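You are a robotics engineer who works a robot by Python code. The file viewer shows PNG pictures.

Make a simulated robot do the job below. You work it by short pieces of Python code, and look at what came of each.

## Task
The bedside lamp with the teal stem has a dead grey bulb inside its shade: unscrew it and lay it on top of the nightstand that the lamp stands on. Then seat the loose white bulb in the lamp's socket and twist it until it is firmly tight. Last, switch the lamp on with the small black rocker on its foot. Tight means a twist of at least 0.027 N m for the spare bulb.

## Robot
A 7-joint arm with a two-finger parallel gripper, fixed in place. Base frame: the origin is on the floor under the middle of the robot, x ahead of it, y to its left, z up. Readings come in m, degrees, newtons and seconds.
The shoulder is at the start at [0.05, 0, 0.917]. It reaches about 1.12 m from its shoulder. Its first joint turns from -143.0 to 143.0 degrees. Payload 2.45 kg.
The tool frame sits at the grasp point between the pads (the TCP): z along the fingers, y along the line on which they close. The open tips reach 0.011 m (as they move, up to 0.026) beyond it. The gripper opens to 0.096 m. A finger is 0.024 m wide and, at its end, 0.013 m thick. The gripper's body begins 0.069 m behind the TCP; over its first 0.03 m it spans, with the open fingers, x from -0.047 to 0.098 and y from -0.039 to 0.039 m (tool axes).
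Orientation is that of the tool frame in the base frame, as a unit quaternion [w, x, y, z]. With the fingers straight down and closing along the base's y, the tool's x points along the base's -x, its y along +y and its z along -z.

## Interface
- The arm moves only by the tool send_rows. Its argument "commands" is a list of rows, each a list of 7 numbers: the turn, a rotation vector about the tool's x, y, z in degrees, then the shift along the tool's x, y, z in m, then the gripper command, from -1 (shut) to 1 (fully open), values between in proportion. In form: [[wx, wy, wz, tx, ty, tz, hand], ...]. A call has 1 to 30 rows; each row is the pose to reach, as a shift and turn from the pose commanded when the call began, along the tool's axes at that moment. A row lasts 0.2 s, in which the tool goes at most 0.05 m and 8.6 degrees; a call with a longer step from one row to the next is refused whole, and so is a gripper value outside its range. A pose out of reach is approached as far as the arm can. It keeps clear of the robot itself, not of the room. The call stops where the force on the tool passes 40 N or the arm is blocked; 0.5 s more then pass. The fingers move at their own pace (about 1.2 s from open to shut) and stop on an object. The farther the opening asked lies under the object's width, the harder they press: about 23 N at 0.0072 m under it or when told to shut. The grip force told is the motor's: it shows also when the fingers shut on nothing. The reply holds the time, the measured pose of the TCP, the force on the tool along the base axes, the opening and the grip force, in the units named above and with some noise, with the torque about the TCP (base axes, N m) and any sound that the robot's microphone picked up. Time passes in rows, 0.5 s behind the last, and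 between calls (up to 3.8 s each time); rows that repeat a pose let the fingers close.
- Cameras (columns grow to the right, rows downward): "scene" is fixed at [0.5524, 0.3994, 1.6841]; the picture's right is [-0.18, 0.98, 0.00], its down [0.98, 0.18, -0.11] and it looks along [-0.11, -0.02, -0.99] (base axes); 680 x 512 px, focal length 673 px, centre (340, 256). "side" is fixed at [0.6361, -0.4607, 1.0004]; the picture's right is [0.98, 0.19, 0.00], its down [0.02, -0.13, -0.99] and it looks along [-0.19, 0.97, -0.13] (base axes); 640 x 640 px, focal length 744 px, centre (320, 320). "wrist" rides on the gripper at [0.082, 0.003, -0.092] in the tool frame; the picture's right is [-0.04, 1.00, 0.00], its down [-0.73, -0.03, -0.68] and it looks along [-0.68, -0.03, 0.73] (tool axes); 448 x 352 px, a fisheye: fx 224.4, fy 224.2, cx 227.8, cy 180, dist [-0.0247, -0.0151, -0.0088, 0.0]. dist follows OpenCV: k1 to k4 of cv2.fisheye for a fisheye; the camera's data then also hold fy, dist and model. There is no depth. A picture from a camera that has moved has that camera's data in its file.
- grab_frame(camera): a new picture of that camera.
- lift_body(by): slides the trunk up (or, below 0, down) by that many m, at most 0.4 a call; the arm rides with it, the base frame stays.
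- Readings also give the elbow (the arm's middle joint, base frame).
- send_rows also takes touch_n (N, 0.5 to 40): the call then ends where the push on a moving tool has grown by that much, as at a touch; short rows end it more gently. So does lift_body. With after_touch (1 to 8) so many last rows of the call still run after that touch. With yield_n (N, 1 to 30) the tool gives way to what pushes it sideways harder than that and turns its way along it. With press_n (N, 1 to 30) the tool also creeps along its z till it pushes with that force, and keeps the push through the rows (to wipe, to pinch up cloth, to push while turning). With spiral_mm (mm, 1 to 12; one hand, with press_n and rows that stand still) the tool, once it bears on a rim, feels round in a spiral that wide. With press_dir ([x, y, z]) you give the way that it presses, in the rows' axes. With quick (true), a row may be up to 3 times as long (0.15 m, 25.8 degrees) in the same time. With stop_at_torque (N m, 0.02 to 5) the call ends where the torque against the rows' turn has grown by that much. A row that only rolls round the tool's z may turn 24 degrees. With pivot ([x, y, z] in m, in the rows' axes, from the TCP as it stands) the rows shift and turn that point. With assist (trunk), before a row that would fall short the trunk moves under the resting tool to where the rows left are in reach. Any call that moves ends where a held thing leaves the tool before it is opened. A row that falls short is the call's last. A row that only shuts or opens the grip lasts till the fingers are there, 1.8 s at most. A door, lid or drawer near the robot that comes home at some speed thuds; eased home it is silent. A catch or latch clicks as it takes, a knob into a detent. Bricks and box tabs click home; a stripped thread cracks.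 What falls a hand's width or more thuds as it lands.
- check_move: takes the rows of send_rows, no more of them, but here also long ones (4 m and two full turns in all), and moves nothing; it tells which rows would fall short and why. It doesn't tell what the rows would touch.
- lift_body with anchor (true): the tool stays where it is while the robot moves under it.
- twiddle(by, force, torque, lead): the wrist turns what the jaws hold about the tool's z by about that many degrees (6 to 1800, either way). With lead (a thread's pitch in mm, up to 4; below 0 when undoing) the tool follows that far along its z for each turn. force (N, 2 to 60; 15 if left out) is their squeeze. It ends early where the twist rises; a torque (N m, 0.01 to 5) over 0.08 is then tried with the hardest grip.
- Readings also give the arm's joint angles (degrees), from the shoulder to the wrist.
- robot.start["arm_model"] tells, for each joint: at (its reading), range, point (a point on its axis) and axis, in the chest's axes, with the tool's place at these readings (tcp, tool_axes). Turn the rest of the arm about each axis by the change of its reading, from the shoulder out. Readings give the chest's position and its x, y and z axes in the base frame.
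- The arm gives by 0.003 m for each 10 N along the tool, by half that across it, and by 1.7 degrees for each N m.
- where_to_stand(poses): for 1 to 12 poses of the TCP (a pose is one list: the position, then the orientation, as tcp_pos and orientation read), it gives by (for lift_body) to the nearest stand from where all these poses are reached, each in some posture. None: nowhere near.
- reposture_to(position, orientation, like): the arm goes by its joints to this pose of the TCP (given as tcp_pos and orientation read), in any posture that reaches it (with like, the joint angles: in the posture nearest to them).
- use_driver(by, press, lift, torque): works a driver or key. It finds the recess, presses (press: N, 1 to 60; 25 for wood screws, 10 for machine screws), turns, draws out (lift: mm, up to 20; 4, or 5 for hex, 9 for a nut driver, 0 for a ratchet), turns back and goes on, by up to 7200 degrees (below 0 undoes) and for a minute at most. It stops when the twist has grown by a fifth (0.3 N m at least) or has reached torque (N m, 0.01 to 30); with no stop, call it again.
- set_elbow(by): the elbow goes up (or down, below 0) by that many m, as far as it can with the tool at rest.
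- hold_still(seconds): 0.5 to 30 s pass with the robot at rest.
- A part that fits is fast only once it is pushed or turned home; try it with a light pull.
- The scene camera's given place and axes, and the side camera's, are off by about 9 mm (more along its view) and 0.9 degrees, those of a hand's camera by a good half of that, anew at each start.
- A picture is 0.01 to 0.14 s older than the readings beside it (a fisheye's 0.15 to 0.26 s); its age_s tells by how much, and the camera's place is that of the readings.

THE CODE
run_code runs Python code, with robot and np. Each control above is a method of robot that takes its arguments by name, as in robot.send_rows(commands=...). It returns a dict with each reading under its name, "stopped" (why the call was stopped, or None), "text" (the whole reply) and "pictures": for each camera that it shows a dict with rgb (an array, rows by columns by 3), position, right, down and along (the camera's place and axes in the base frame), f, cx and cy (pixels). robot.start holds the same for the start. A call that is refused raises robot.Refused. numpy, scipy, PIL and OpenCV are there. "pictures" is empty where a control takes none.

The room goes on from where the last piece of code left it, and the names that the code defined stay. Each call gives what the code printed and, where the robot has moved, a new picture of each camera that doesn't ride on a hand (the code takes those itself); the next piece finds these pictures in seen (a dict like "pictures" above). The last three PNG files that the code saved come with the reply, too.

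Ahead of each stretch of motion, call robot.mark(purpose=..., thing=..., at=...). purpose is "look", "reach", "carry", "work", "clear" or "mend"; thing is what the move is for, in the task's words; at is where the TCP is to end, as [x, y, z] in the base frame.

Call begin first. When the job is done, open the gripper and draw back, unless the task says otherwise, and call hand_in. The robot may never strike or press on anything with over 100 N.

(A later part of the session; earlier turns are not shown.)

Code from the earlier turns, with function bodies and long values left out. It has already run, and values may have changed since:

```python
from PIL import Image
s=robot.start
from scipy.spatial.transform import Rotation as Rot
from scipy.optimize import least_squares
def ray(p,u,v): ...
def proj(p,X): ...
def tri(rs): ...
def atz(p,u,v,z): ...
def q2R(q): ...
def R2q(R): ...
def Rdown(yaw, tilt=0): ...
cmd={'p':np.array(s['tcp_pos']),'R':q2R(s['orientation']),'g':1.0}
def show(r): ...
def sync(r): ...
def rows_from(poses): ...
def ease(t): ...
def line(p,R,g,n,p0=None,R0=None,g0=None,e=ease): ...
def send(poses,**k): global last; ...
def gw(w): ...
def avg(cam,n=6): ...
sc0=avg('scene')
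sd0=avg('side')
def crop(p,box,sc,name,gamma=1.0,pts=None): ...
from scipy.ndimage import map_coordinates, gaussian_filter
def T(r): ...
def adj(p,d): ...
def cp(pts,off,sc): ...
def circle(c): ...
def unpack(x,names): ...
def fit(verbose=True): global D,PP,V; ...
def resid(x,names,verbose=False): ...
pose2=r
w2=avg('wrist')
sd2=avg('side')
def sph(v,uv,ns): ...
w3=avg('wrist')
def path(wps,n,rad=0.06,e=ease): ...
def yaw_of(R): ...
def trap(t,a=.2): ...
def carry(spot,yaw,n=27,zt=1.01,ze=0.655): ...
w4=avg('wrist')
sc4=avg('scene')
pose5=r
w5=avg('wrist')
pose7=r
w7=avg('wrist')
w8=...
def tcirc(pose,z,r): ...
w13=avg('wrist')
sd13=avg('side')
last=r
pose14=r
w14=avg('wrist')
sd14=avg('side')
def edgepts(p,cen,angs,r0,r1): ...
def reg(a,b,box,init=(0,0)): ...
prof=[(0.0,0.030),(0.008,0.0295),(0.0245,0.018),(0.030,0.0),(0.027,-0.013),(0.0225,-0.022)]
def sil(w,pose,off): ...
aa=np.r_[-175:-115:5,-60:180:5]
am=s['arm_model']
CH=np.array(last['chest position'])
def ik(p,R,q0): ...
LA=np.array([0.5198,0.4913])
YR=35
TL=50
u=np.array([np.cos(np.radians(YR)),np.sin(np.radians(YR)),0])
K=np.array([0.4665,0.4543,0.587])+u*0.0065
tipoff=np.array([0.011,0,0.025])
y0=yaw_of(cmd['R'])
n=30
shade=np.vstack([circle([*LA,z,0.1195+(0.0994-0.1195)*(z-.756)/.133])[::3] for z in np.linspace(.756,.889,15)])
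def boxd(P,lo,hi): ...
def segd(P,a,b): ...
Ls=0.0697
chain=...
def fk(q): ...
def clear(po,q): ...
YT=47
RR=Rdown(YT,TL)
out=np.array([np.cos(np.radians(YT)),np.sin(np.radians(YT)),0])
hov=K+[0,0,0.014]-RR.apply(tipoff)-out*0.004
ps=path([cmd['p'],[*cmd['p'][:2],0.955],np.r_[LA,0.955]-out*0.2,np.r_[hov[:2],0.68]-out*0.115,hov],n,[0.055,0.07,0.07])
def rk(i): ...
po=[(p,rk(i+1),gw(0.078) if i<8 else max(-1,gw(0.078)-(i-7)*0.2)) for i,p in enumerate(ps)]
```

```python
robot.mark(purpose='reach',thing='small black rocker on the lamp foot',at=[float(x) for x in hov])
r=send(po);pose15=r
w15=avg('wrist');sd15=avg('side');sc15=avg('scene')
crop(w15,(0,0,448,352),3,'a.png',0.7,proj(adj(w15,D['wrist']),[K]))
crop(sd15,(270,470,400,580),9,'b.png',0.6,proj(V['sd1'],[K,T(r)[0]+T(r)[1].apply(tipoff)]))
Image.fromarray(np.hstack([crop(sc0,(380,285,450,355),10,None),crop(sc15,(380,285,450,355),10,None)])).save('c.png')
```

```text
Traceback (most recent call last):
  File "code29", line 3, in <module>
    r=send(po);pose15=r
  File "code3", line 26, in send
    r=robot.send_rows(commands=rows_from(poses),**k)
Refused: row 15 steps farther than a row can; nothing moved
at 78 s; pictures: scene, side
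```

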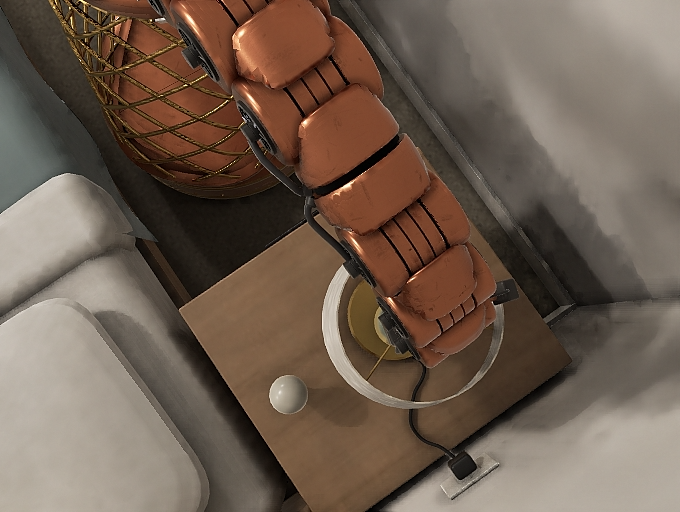

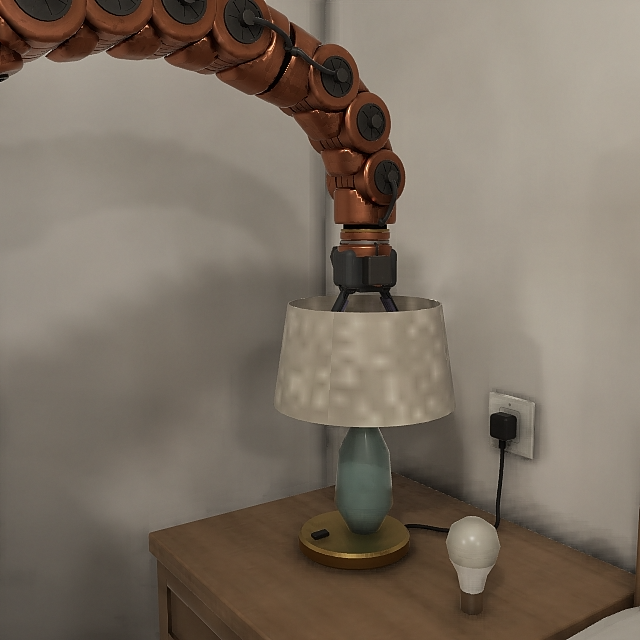

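```python
def rk(i):
    return Rdown(y0+(YT-y0)*trap((i-3)/23),TL*trap((i-12)/12))
po=[(p,rk(i+1),gw(0.078) if i<8 else max(-1,gw(0.078)-(i-7)*0.2)) for i,p in enumerate(ps)]
mx=max(np.degrees((a[1].inv()*b[1]).magnitude()) for a,b in zip(po,po[1:]));print(mx)
mc=min(min(boxd(R.inv().apply(shade-p),[-.047,-.039,-.125],[.035,.039,-.069]),boxd(R.inv().apply(shade-p),[0,-.02,-.14],[.115,.02,-.09])) for p,R,g in po);print(mc)
c=robot.check_move(commands=rows_from(po));print(c['text'])
assert mx<8.5 and mc>0.02 and 'every row' in c['text']
r=send(po);pose15=r
w15=avg('wrist');sd15=avg('side');sc15=avg('scene')
crop(w15,(0,0,448,352),3,'a.png',0.7,proj(adj(w15,D['wrist']),[K]))
crop(sd15,(270,470,400,580),9,'b.png',0.6,proj(V['sd1'],[K,T(r)[0]+T(r)[1].apply(tipoff)]))
Image.fromarray(np.hstack([crop(sc0,(380,285,450,355),10,None),crop(sc15,(380,285,450,355),10,None)])).save('c.png')
```

```text
7.767862700906946
0.023179348960833387
every row is in reach
time_s: 84.0
tcp_pos: [0.4598, 0.4447, 0.6263]
orientation: [0.386, -0.36, 0.832, 0.169]
wrist_force: [0.4, 0.9, -1.1]
ft_torque: [0.0, 0.0, -0.01]
width: 0.0001
grasp_force: 18.0
joint angles: [-27.2, 25.4, -28.2, 27.0, 22.9, -17.6, 19.3]
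elbow: [0.2748, 0.3271, 1.0118]
joints allow a turn about the tool's z of: [190.0, -190.0]
trunk travel left (down, up): [-0.578, 0.062]
chest position: [-0.0012, -0.0004, 1.0036]
chest axes: [[1.0, 0.0, -0.0001], [0.0, 1.0, -0.0003], [0.0001, 0.0003, 1.0]]
at 84 s; pictures: scene, side, a.png, b.png, c.png
```

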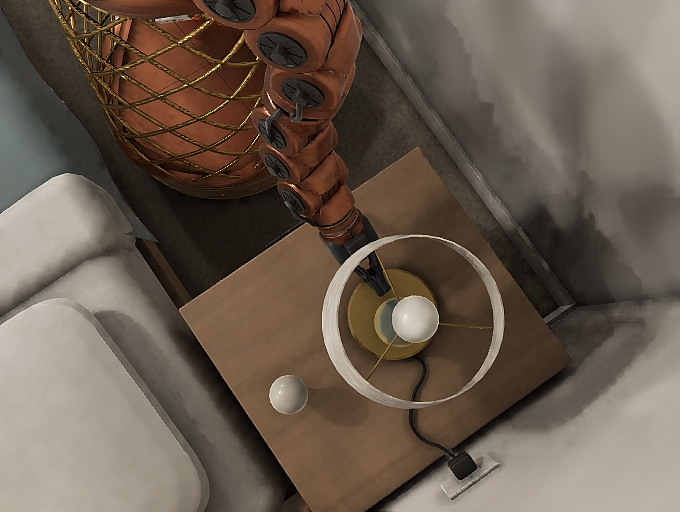

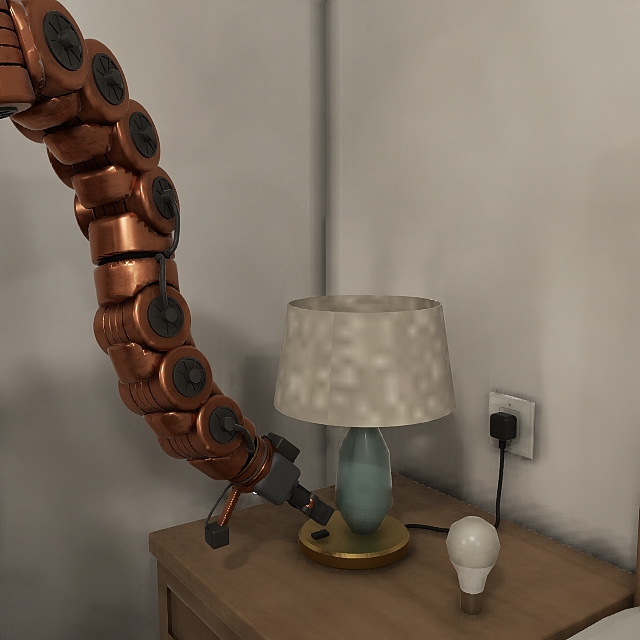

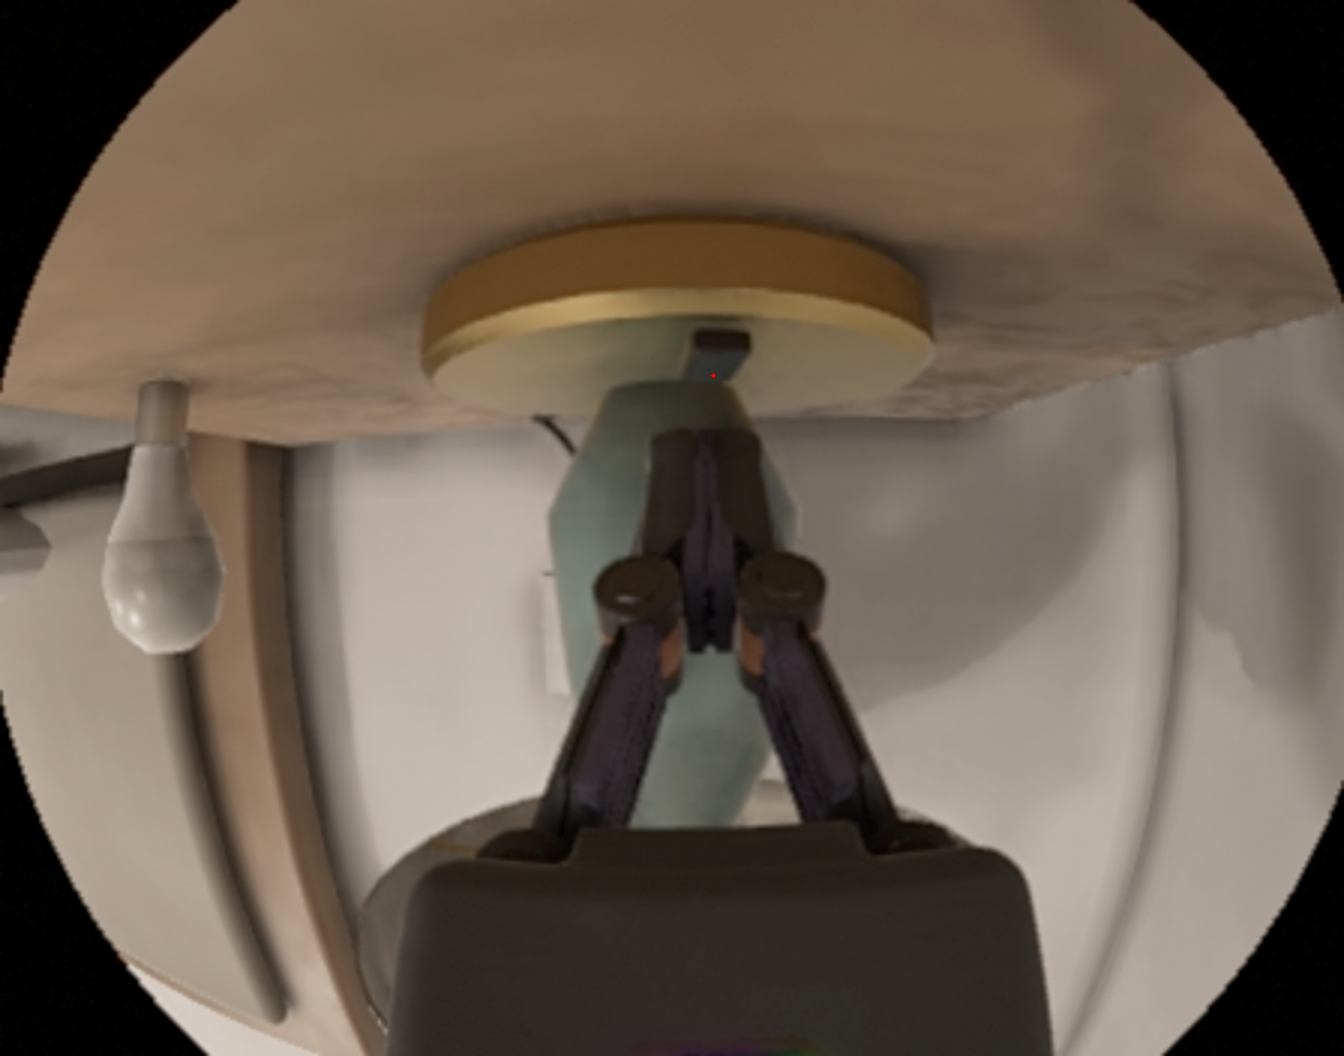

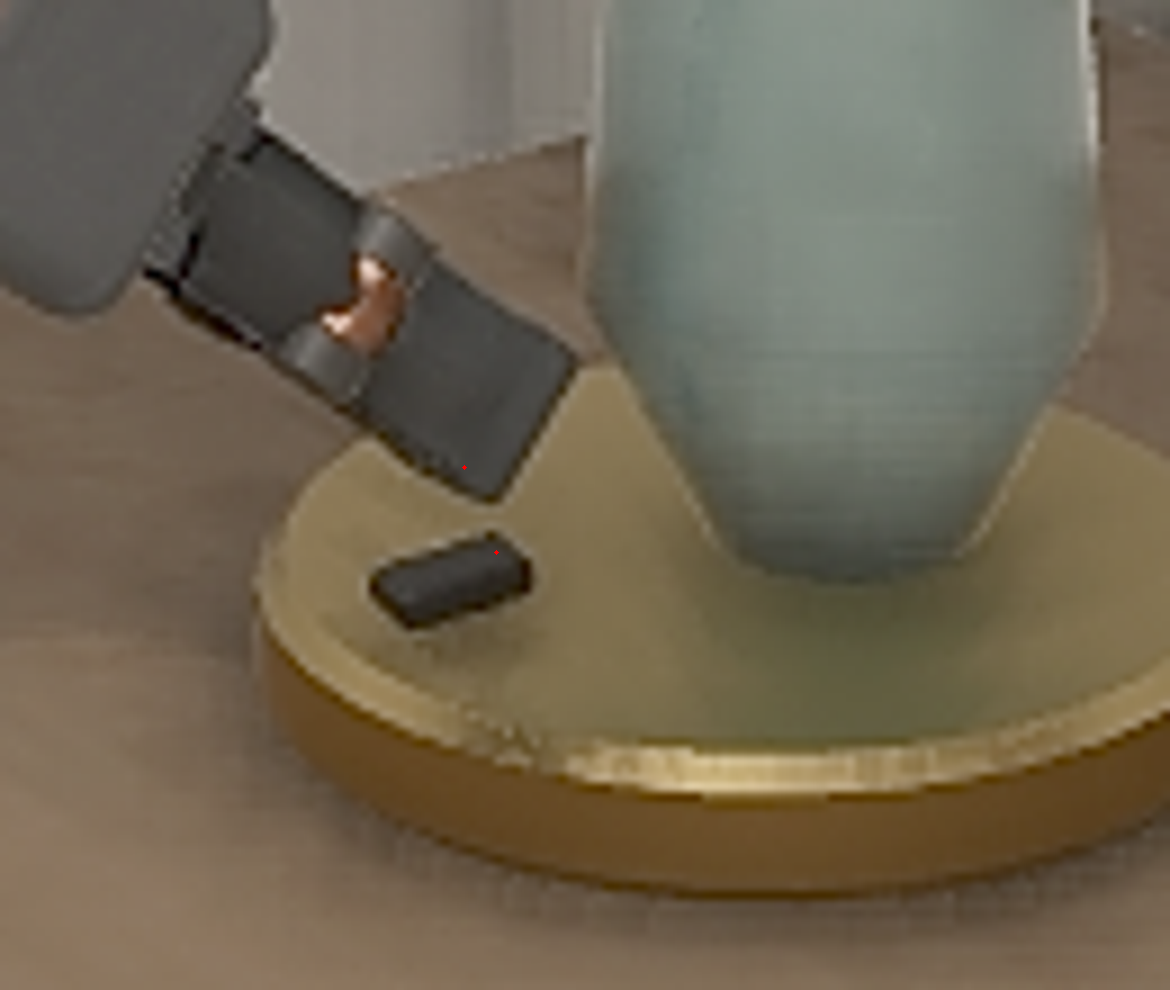

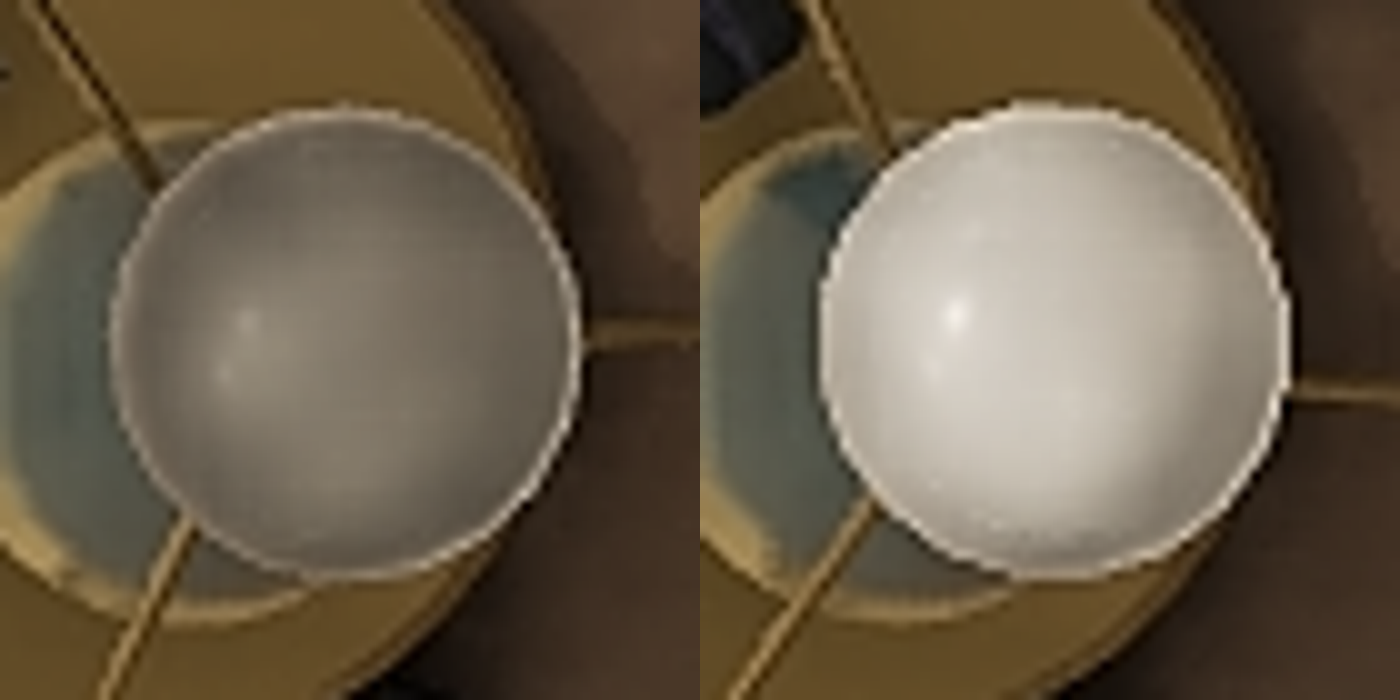

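```python
sync(pose15);p0=cmd['p'].copy()
robot.mark(purpose='work',thing='small black rocker: switch the lamp on',at=[float(x) for x in p0+out*0.0055+[0,0,-0.017]])
dz=np.cumsum([.002,.003,.003,.002]+[.0012]*10)
po=[(p0+out*0.0055*min(1,(i+1)/3)+[0,0,-z],cmd['R'],-1) for i,z in enumerate(dz)]
r=send(po,touch_n=6);pose16=r
w16=avg('wrist');sd16=avg('side')
crop(w16,(0,0,448,352),3,'a.png',0.7)
crop(sd16,(270,470,400,580),9,'b.png',0.6)
```

```text
time_s: 86.3
tcp_pos: [0.464, 0.4495, 0.6138]
orientation: [0.386, -0.36, 0.832, 0.169]
wrist_force: [1.2, -0.2, 0.9]
ft_torque: [0.04, -0.02, -0.02]
width: 0.0001
grasp_force: 17.7
joint angles: [-25.6, 26.3, -27.5, 26.0, 23.1, -17.4, 15.1]
elbow: [0.2869, 0.3209, 1.0037]
joints allow a turn about the tool's z of: [180.0, -180.0]
trunk travel left (down, up): [-0.578, 0.062]
chest position: [-0.0013, -0.0005, 1.0035]
chest axes: [[1.0, 0.0, 0.0], [0.0, 1.0, -0.0002], [0.0, 0.0002, 1.0]]
heard: click
stopped in row 9: the force on the tool changed by as much as was asked; the commanded pose now lies on the row's line, as far along as the tool got
at 86 s; pictures: scene, side, a.png, b.png
```

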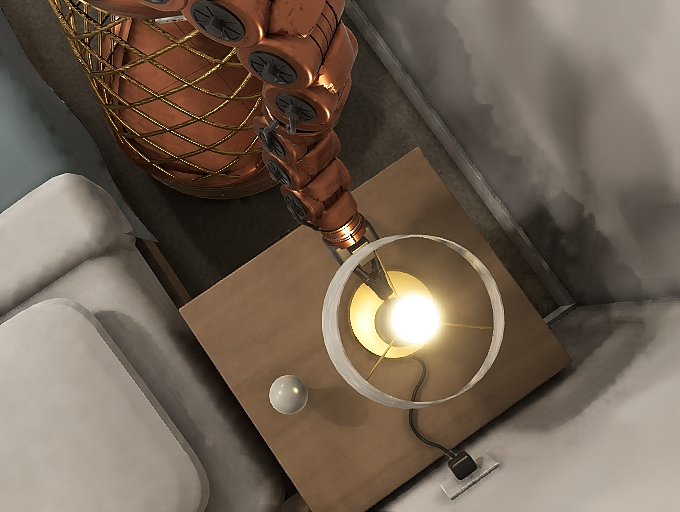

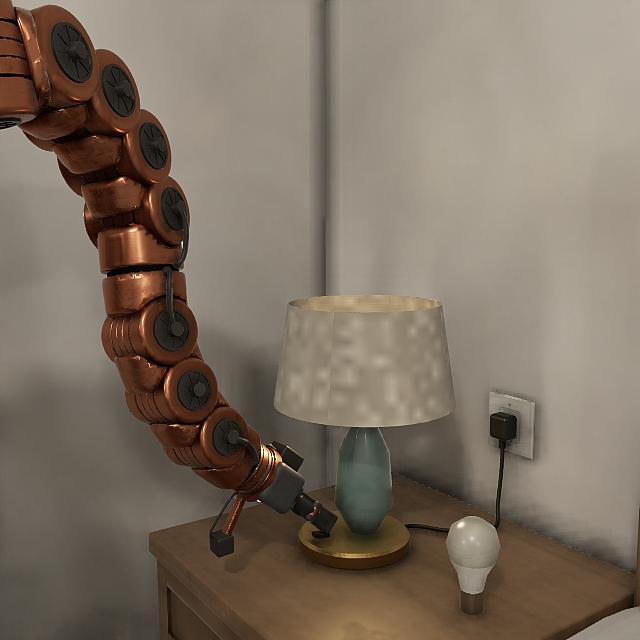

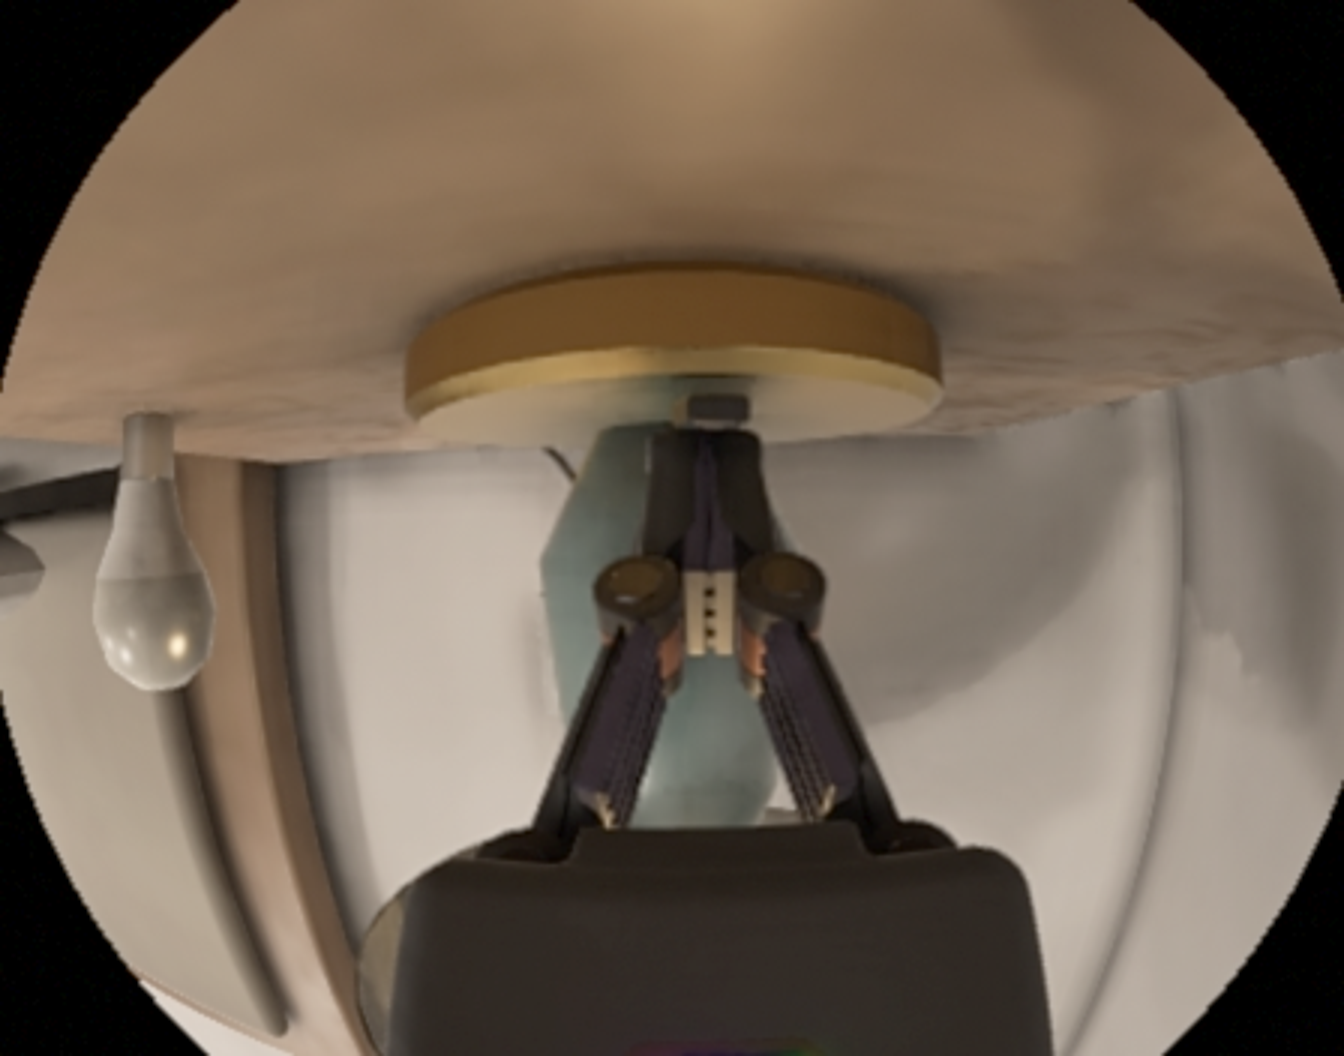

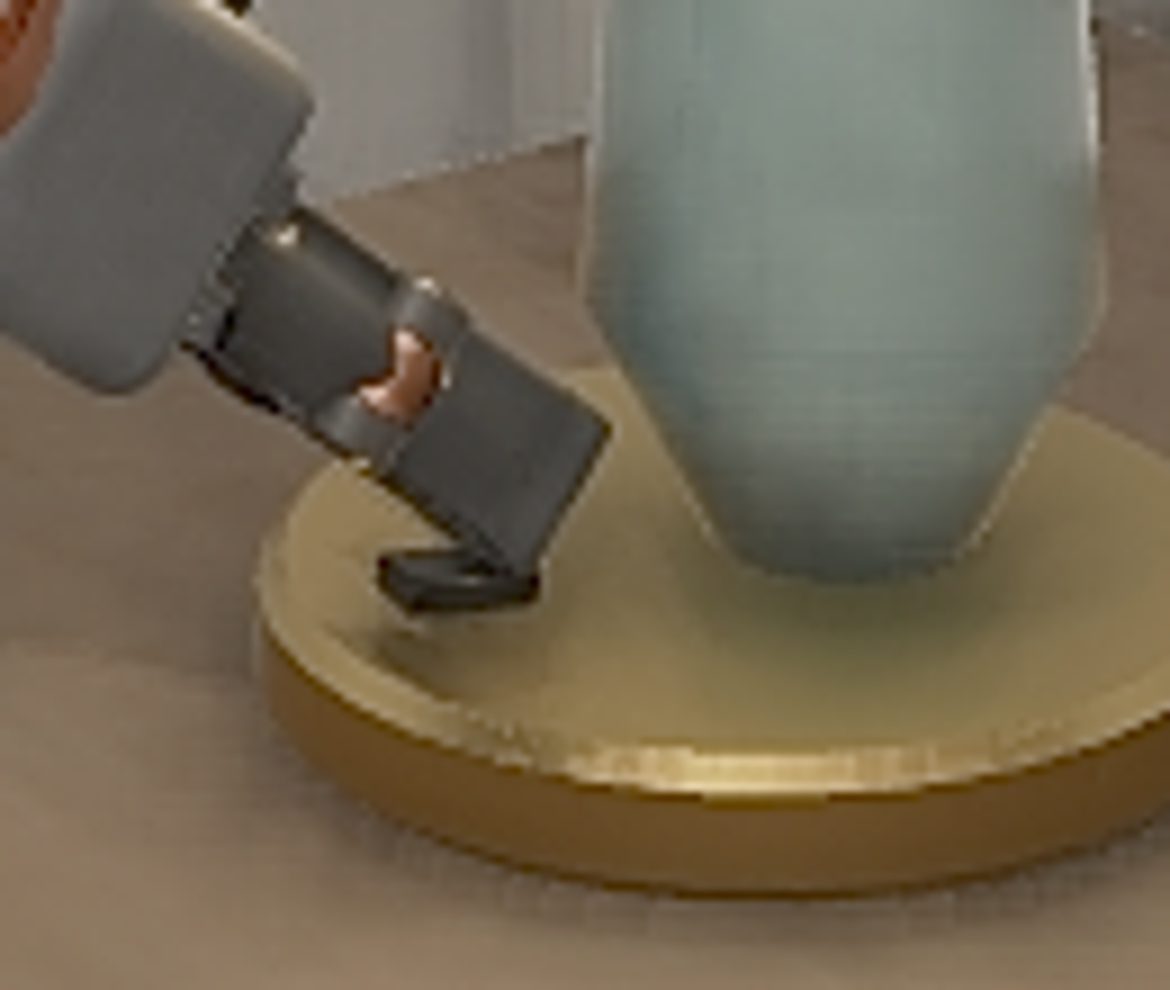

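```python
sync(pose16);p0=cmd['p'].copy();end=p0-out*0.115+[0,0,0.10]
robot.mark(purpose='clear',thing='lamp',at=[float(x) for x in end])
n=11
po=[(p0+(end-p0)*ease(i/n),Rdown(YT,TL-12*ease(max(0,(i-4)/7))),float(np.clip(-1+(i-3)*.3,-1,1))) for i in range(1,n+1)]
clear(po,np.array(pose16['joint angles']))
c=robot.check_move(commands=rows_from(po));print(c['text']);assert 'every row' in c['text']
r=send(po)
sdE=avg('side');scE=avg('scene')
Image.fromarray(np.vstack([crop(sc0,(200,220,540,490),2,None),crop(scE,(200,220,540,490),2,None)])).save('a.png')
crop(sdE,(200,420,540,640),4,'b.png',0.7)
```

```text
[0.4624 0.4478 0.6158] [-26.  26. -28.  26.  23. -18.  15.] fing 0.083 body 0.029 cam 0.076 wrist 0.038 arm 0.054 camz 0.584
[0.4578 0.4428 0.6217] [-27.  26. -28.  27.  23. -18.  18.] fing 0.077 body 0.029 cam 0.076 wrist 0.042 arm 0.061 camz 0.590
[0.4505 0.435  0.6311] [-30.  25. -28.  28.  23. -19.  22.] fing 0.069 body 0.029 cam 0.076 wrist 0.050 arm 0.072 camz 0.600
[0.4411 0.4249 0.643 ] [-33.  24. -28.  30.  23. -20.  27.] fing 0.062 body 0.028 cam 0.076 wrist 0.061 arm 0.087 camz 0.612
[0.4304 0.4134 0.6567] [-38.  23. -27.  31.  21. -20.  31.] fing 0.058 body 0.028 cam 0.078 wrist 0.075 arm 0.103 camz 0.627
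[0.4192 0.4015 0.6709] [-42.  22. -25.  33.  18. -21.  34.] fing 0.057 body 0.035 cam 0.085 wrist 0.090 arm 0.118 camz 0.646
[0.4085 0.39   0.6846] [-45.  21. -24.  34.  15. -21.  37.] fing 0.056 body 0.048 cam 0.095 wrist 0.104 arm 0.131 camz 0.666
[0.3991 0.3799 0.6965] [-46.  20. -23.  35.  10. -20.  39.] fing 0.057 body 0.060 cam 0.106 wrist 0.115 arm 0.140 camz 0.685
[0.3918 0.3721 0.7059] [-48.  19. -22.  36.   7. -19.  40.] fing 0.058 body 0.068 cam 0.115 wrist 0.123 arm 0.147 camz 0.701
[0.3872 0.3671 0.7118] [-48.  19. -21.  36.   4. -19.  41.] fing 0.060 body 0.073 cam 0.121 wrist 0.127 arm 0.150 camz 0.712
[0.3856 0.3654 0.7138] [-48.  18. -21.  36.   3. -18.  41.] fing 0.061 body 0.075 cam 0.123 wrist 0.129 arm 0.151 camz 0.716
every row is in reach
time_s: 88.9
tcp_pos: [0.3859, 0.3658, 0.7126]
orientation: [0.299, -0.379, 0.867, 0.128]
wrist_force: [0.2, 0.4, -0.3]
ft_torque: [-0.01, 0.0, 0.04]
width: 0.0958
grasp_force: 0.1
joint angles: [-48.5, 18.4, -22.7, 36.0, 3.5, -18.5, 44.2]
elbow: [0.1917, 0.3346, 1.1136]
joints allow a turn about the tool's z of: [240.0, -240.0]
trunk travel left (down, up): [-0.578, 0.062]
chest position: [-0.0012, -0.0005, 1.0036]
chest axes: [[1.0, 0.0, -0.0001], [0.0, 1.0, -0.0002], [0.0001, 0.0002, 1.0]]
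at 89 s; pictures: scene, side, a.png, b.png
```

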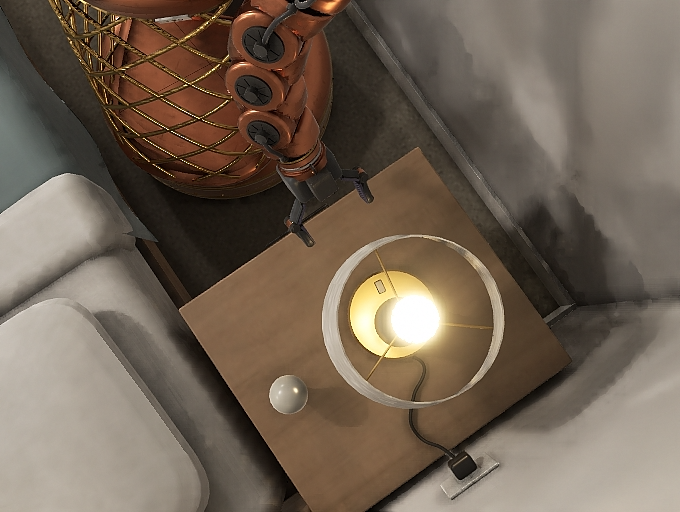

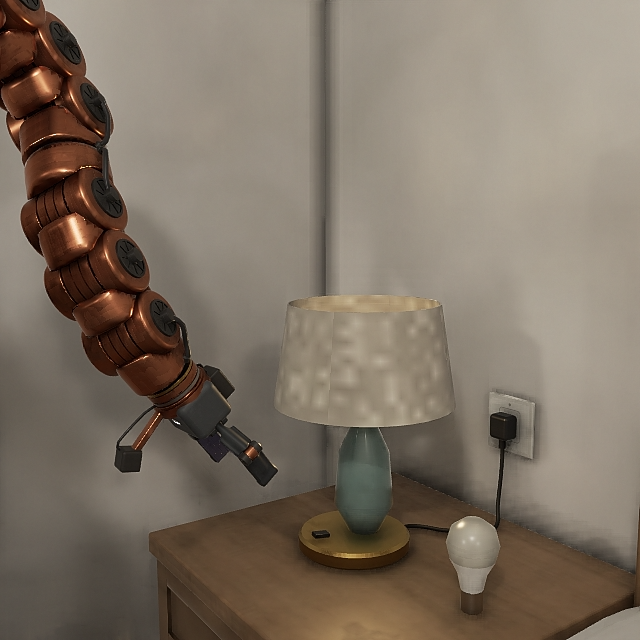

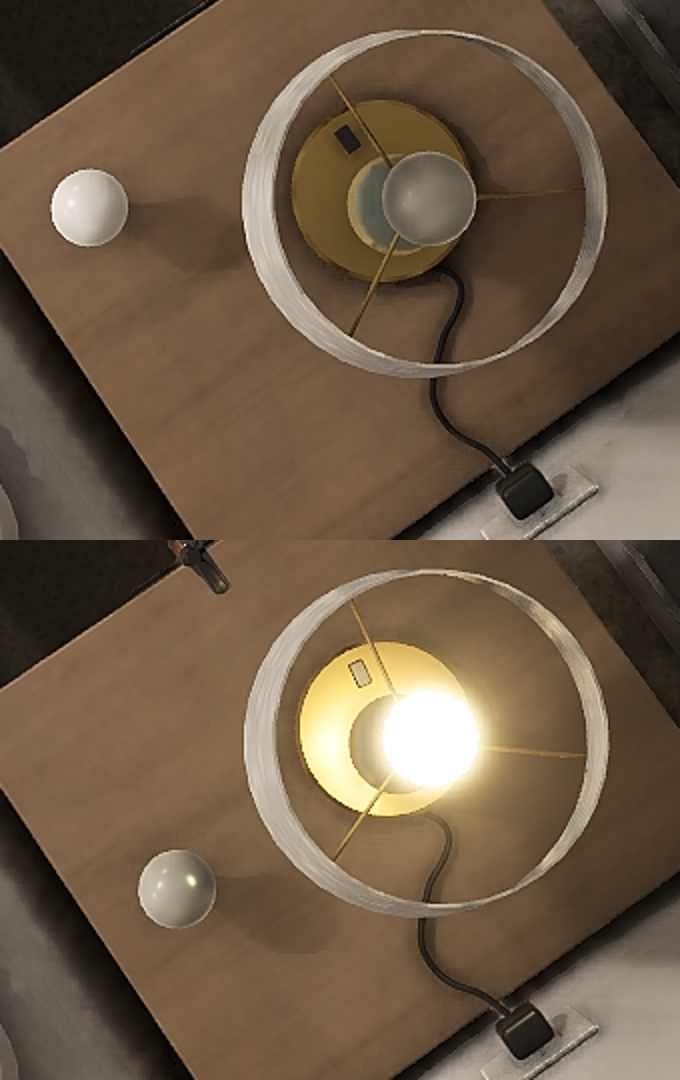

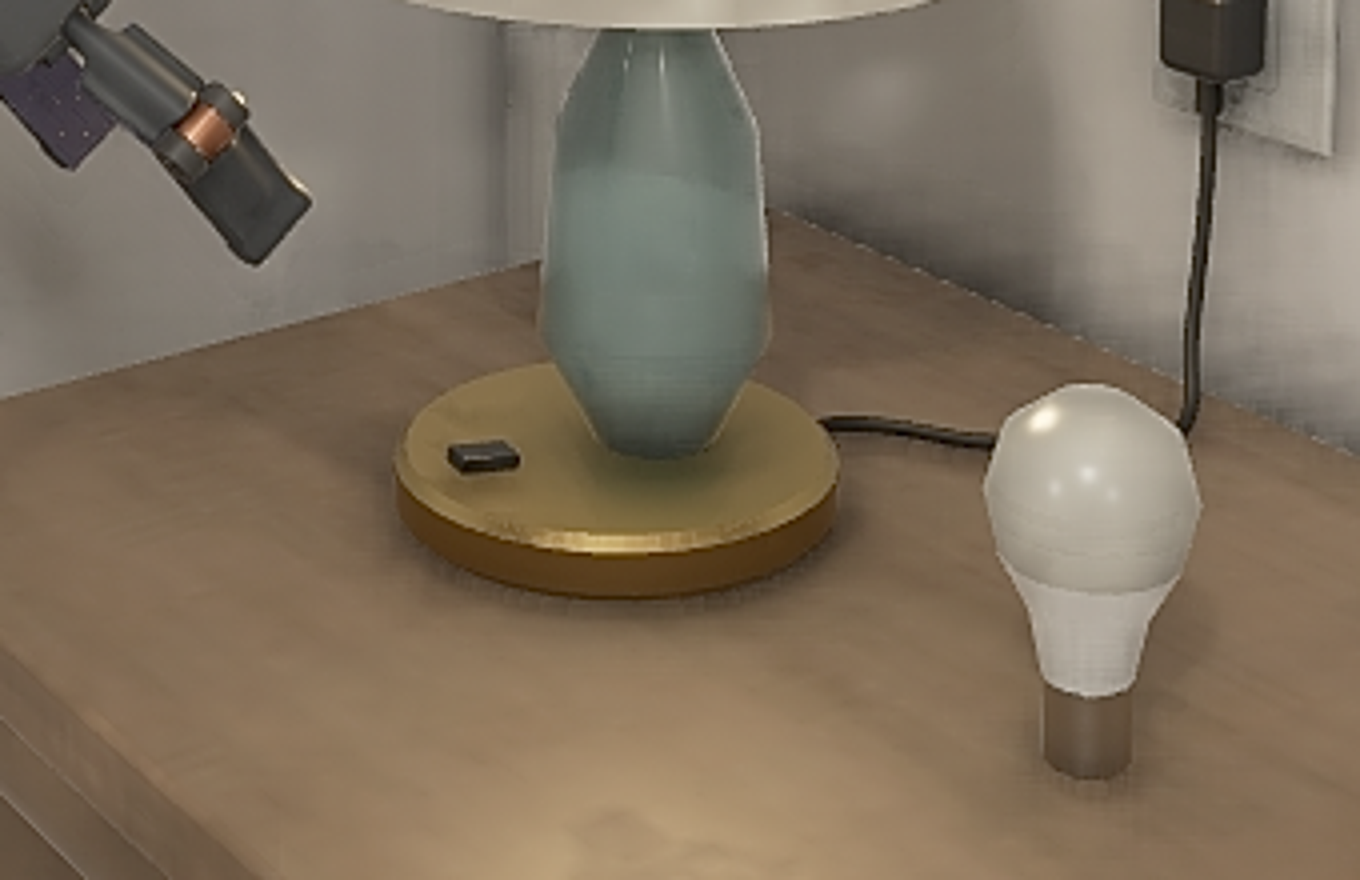

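Request:
hand_in()

```text
Handed in.
```

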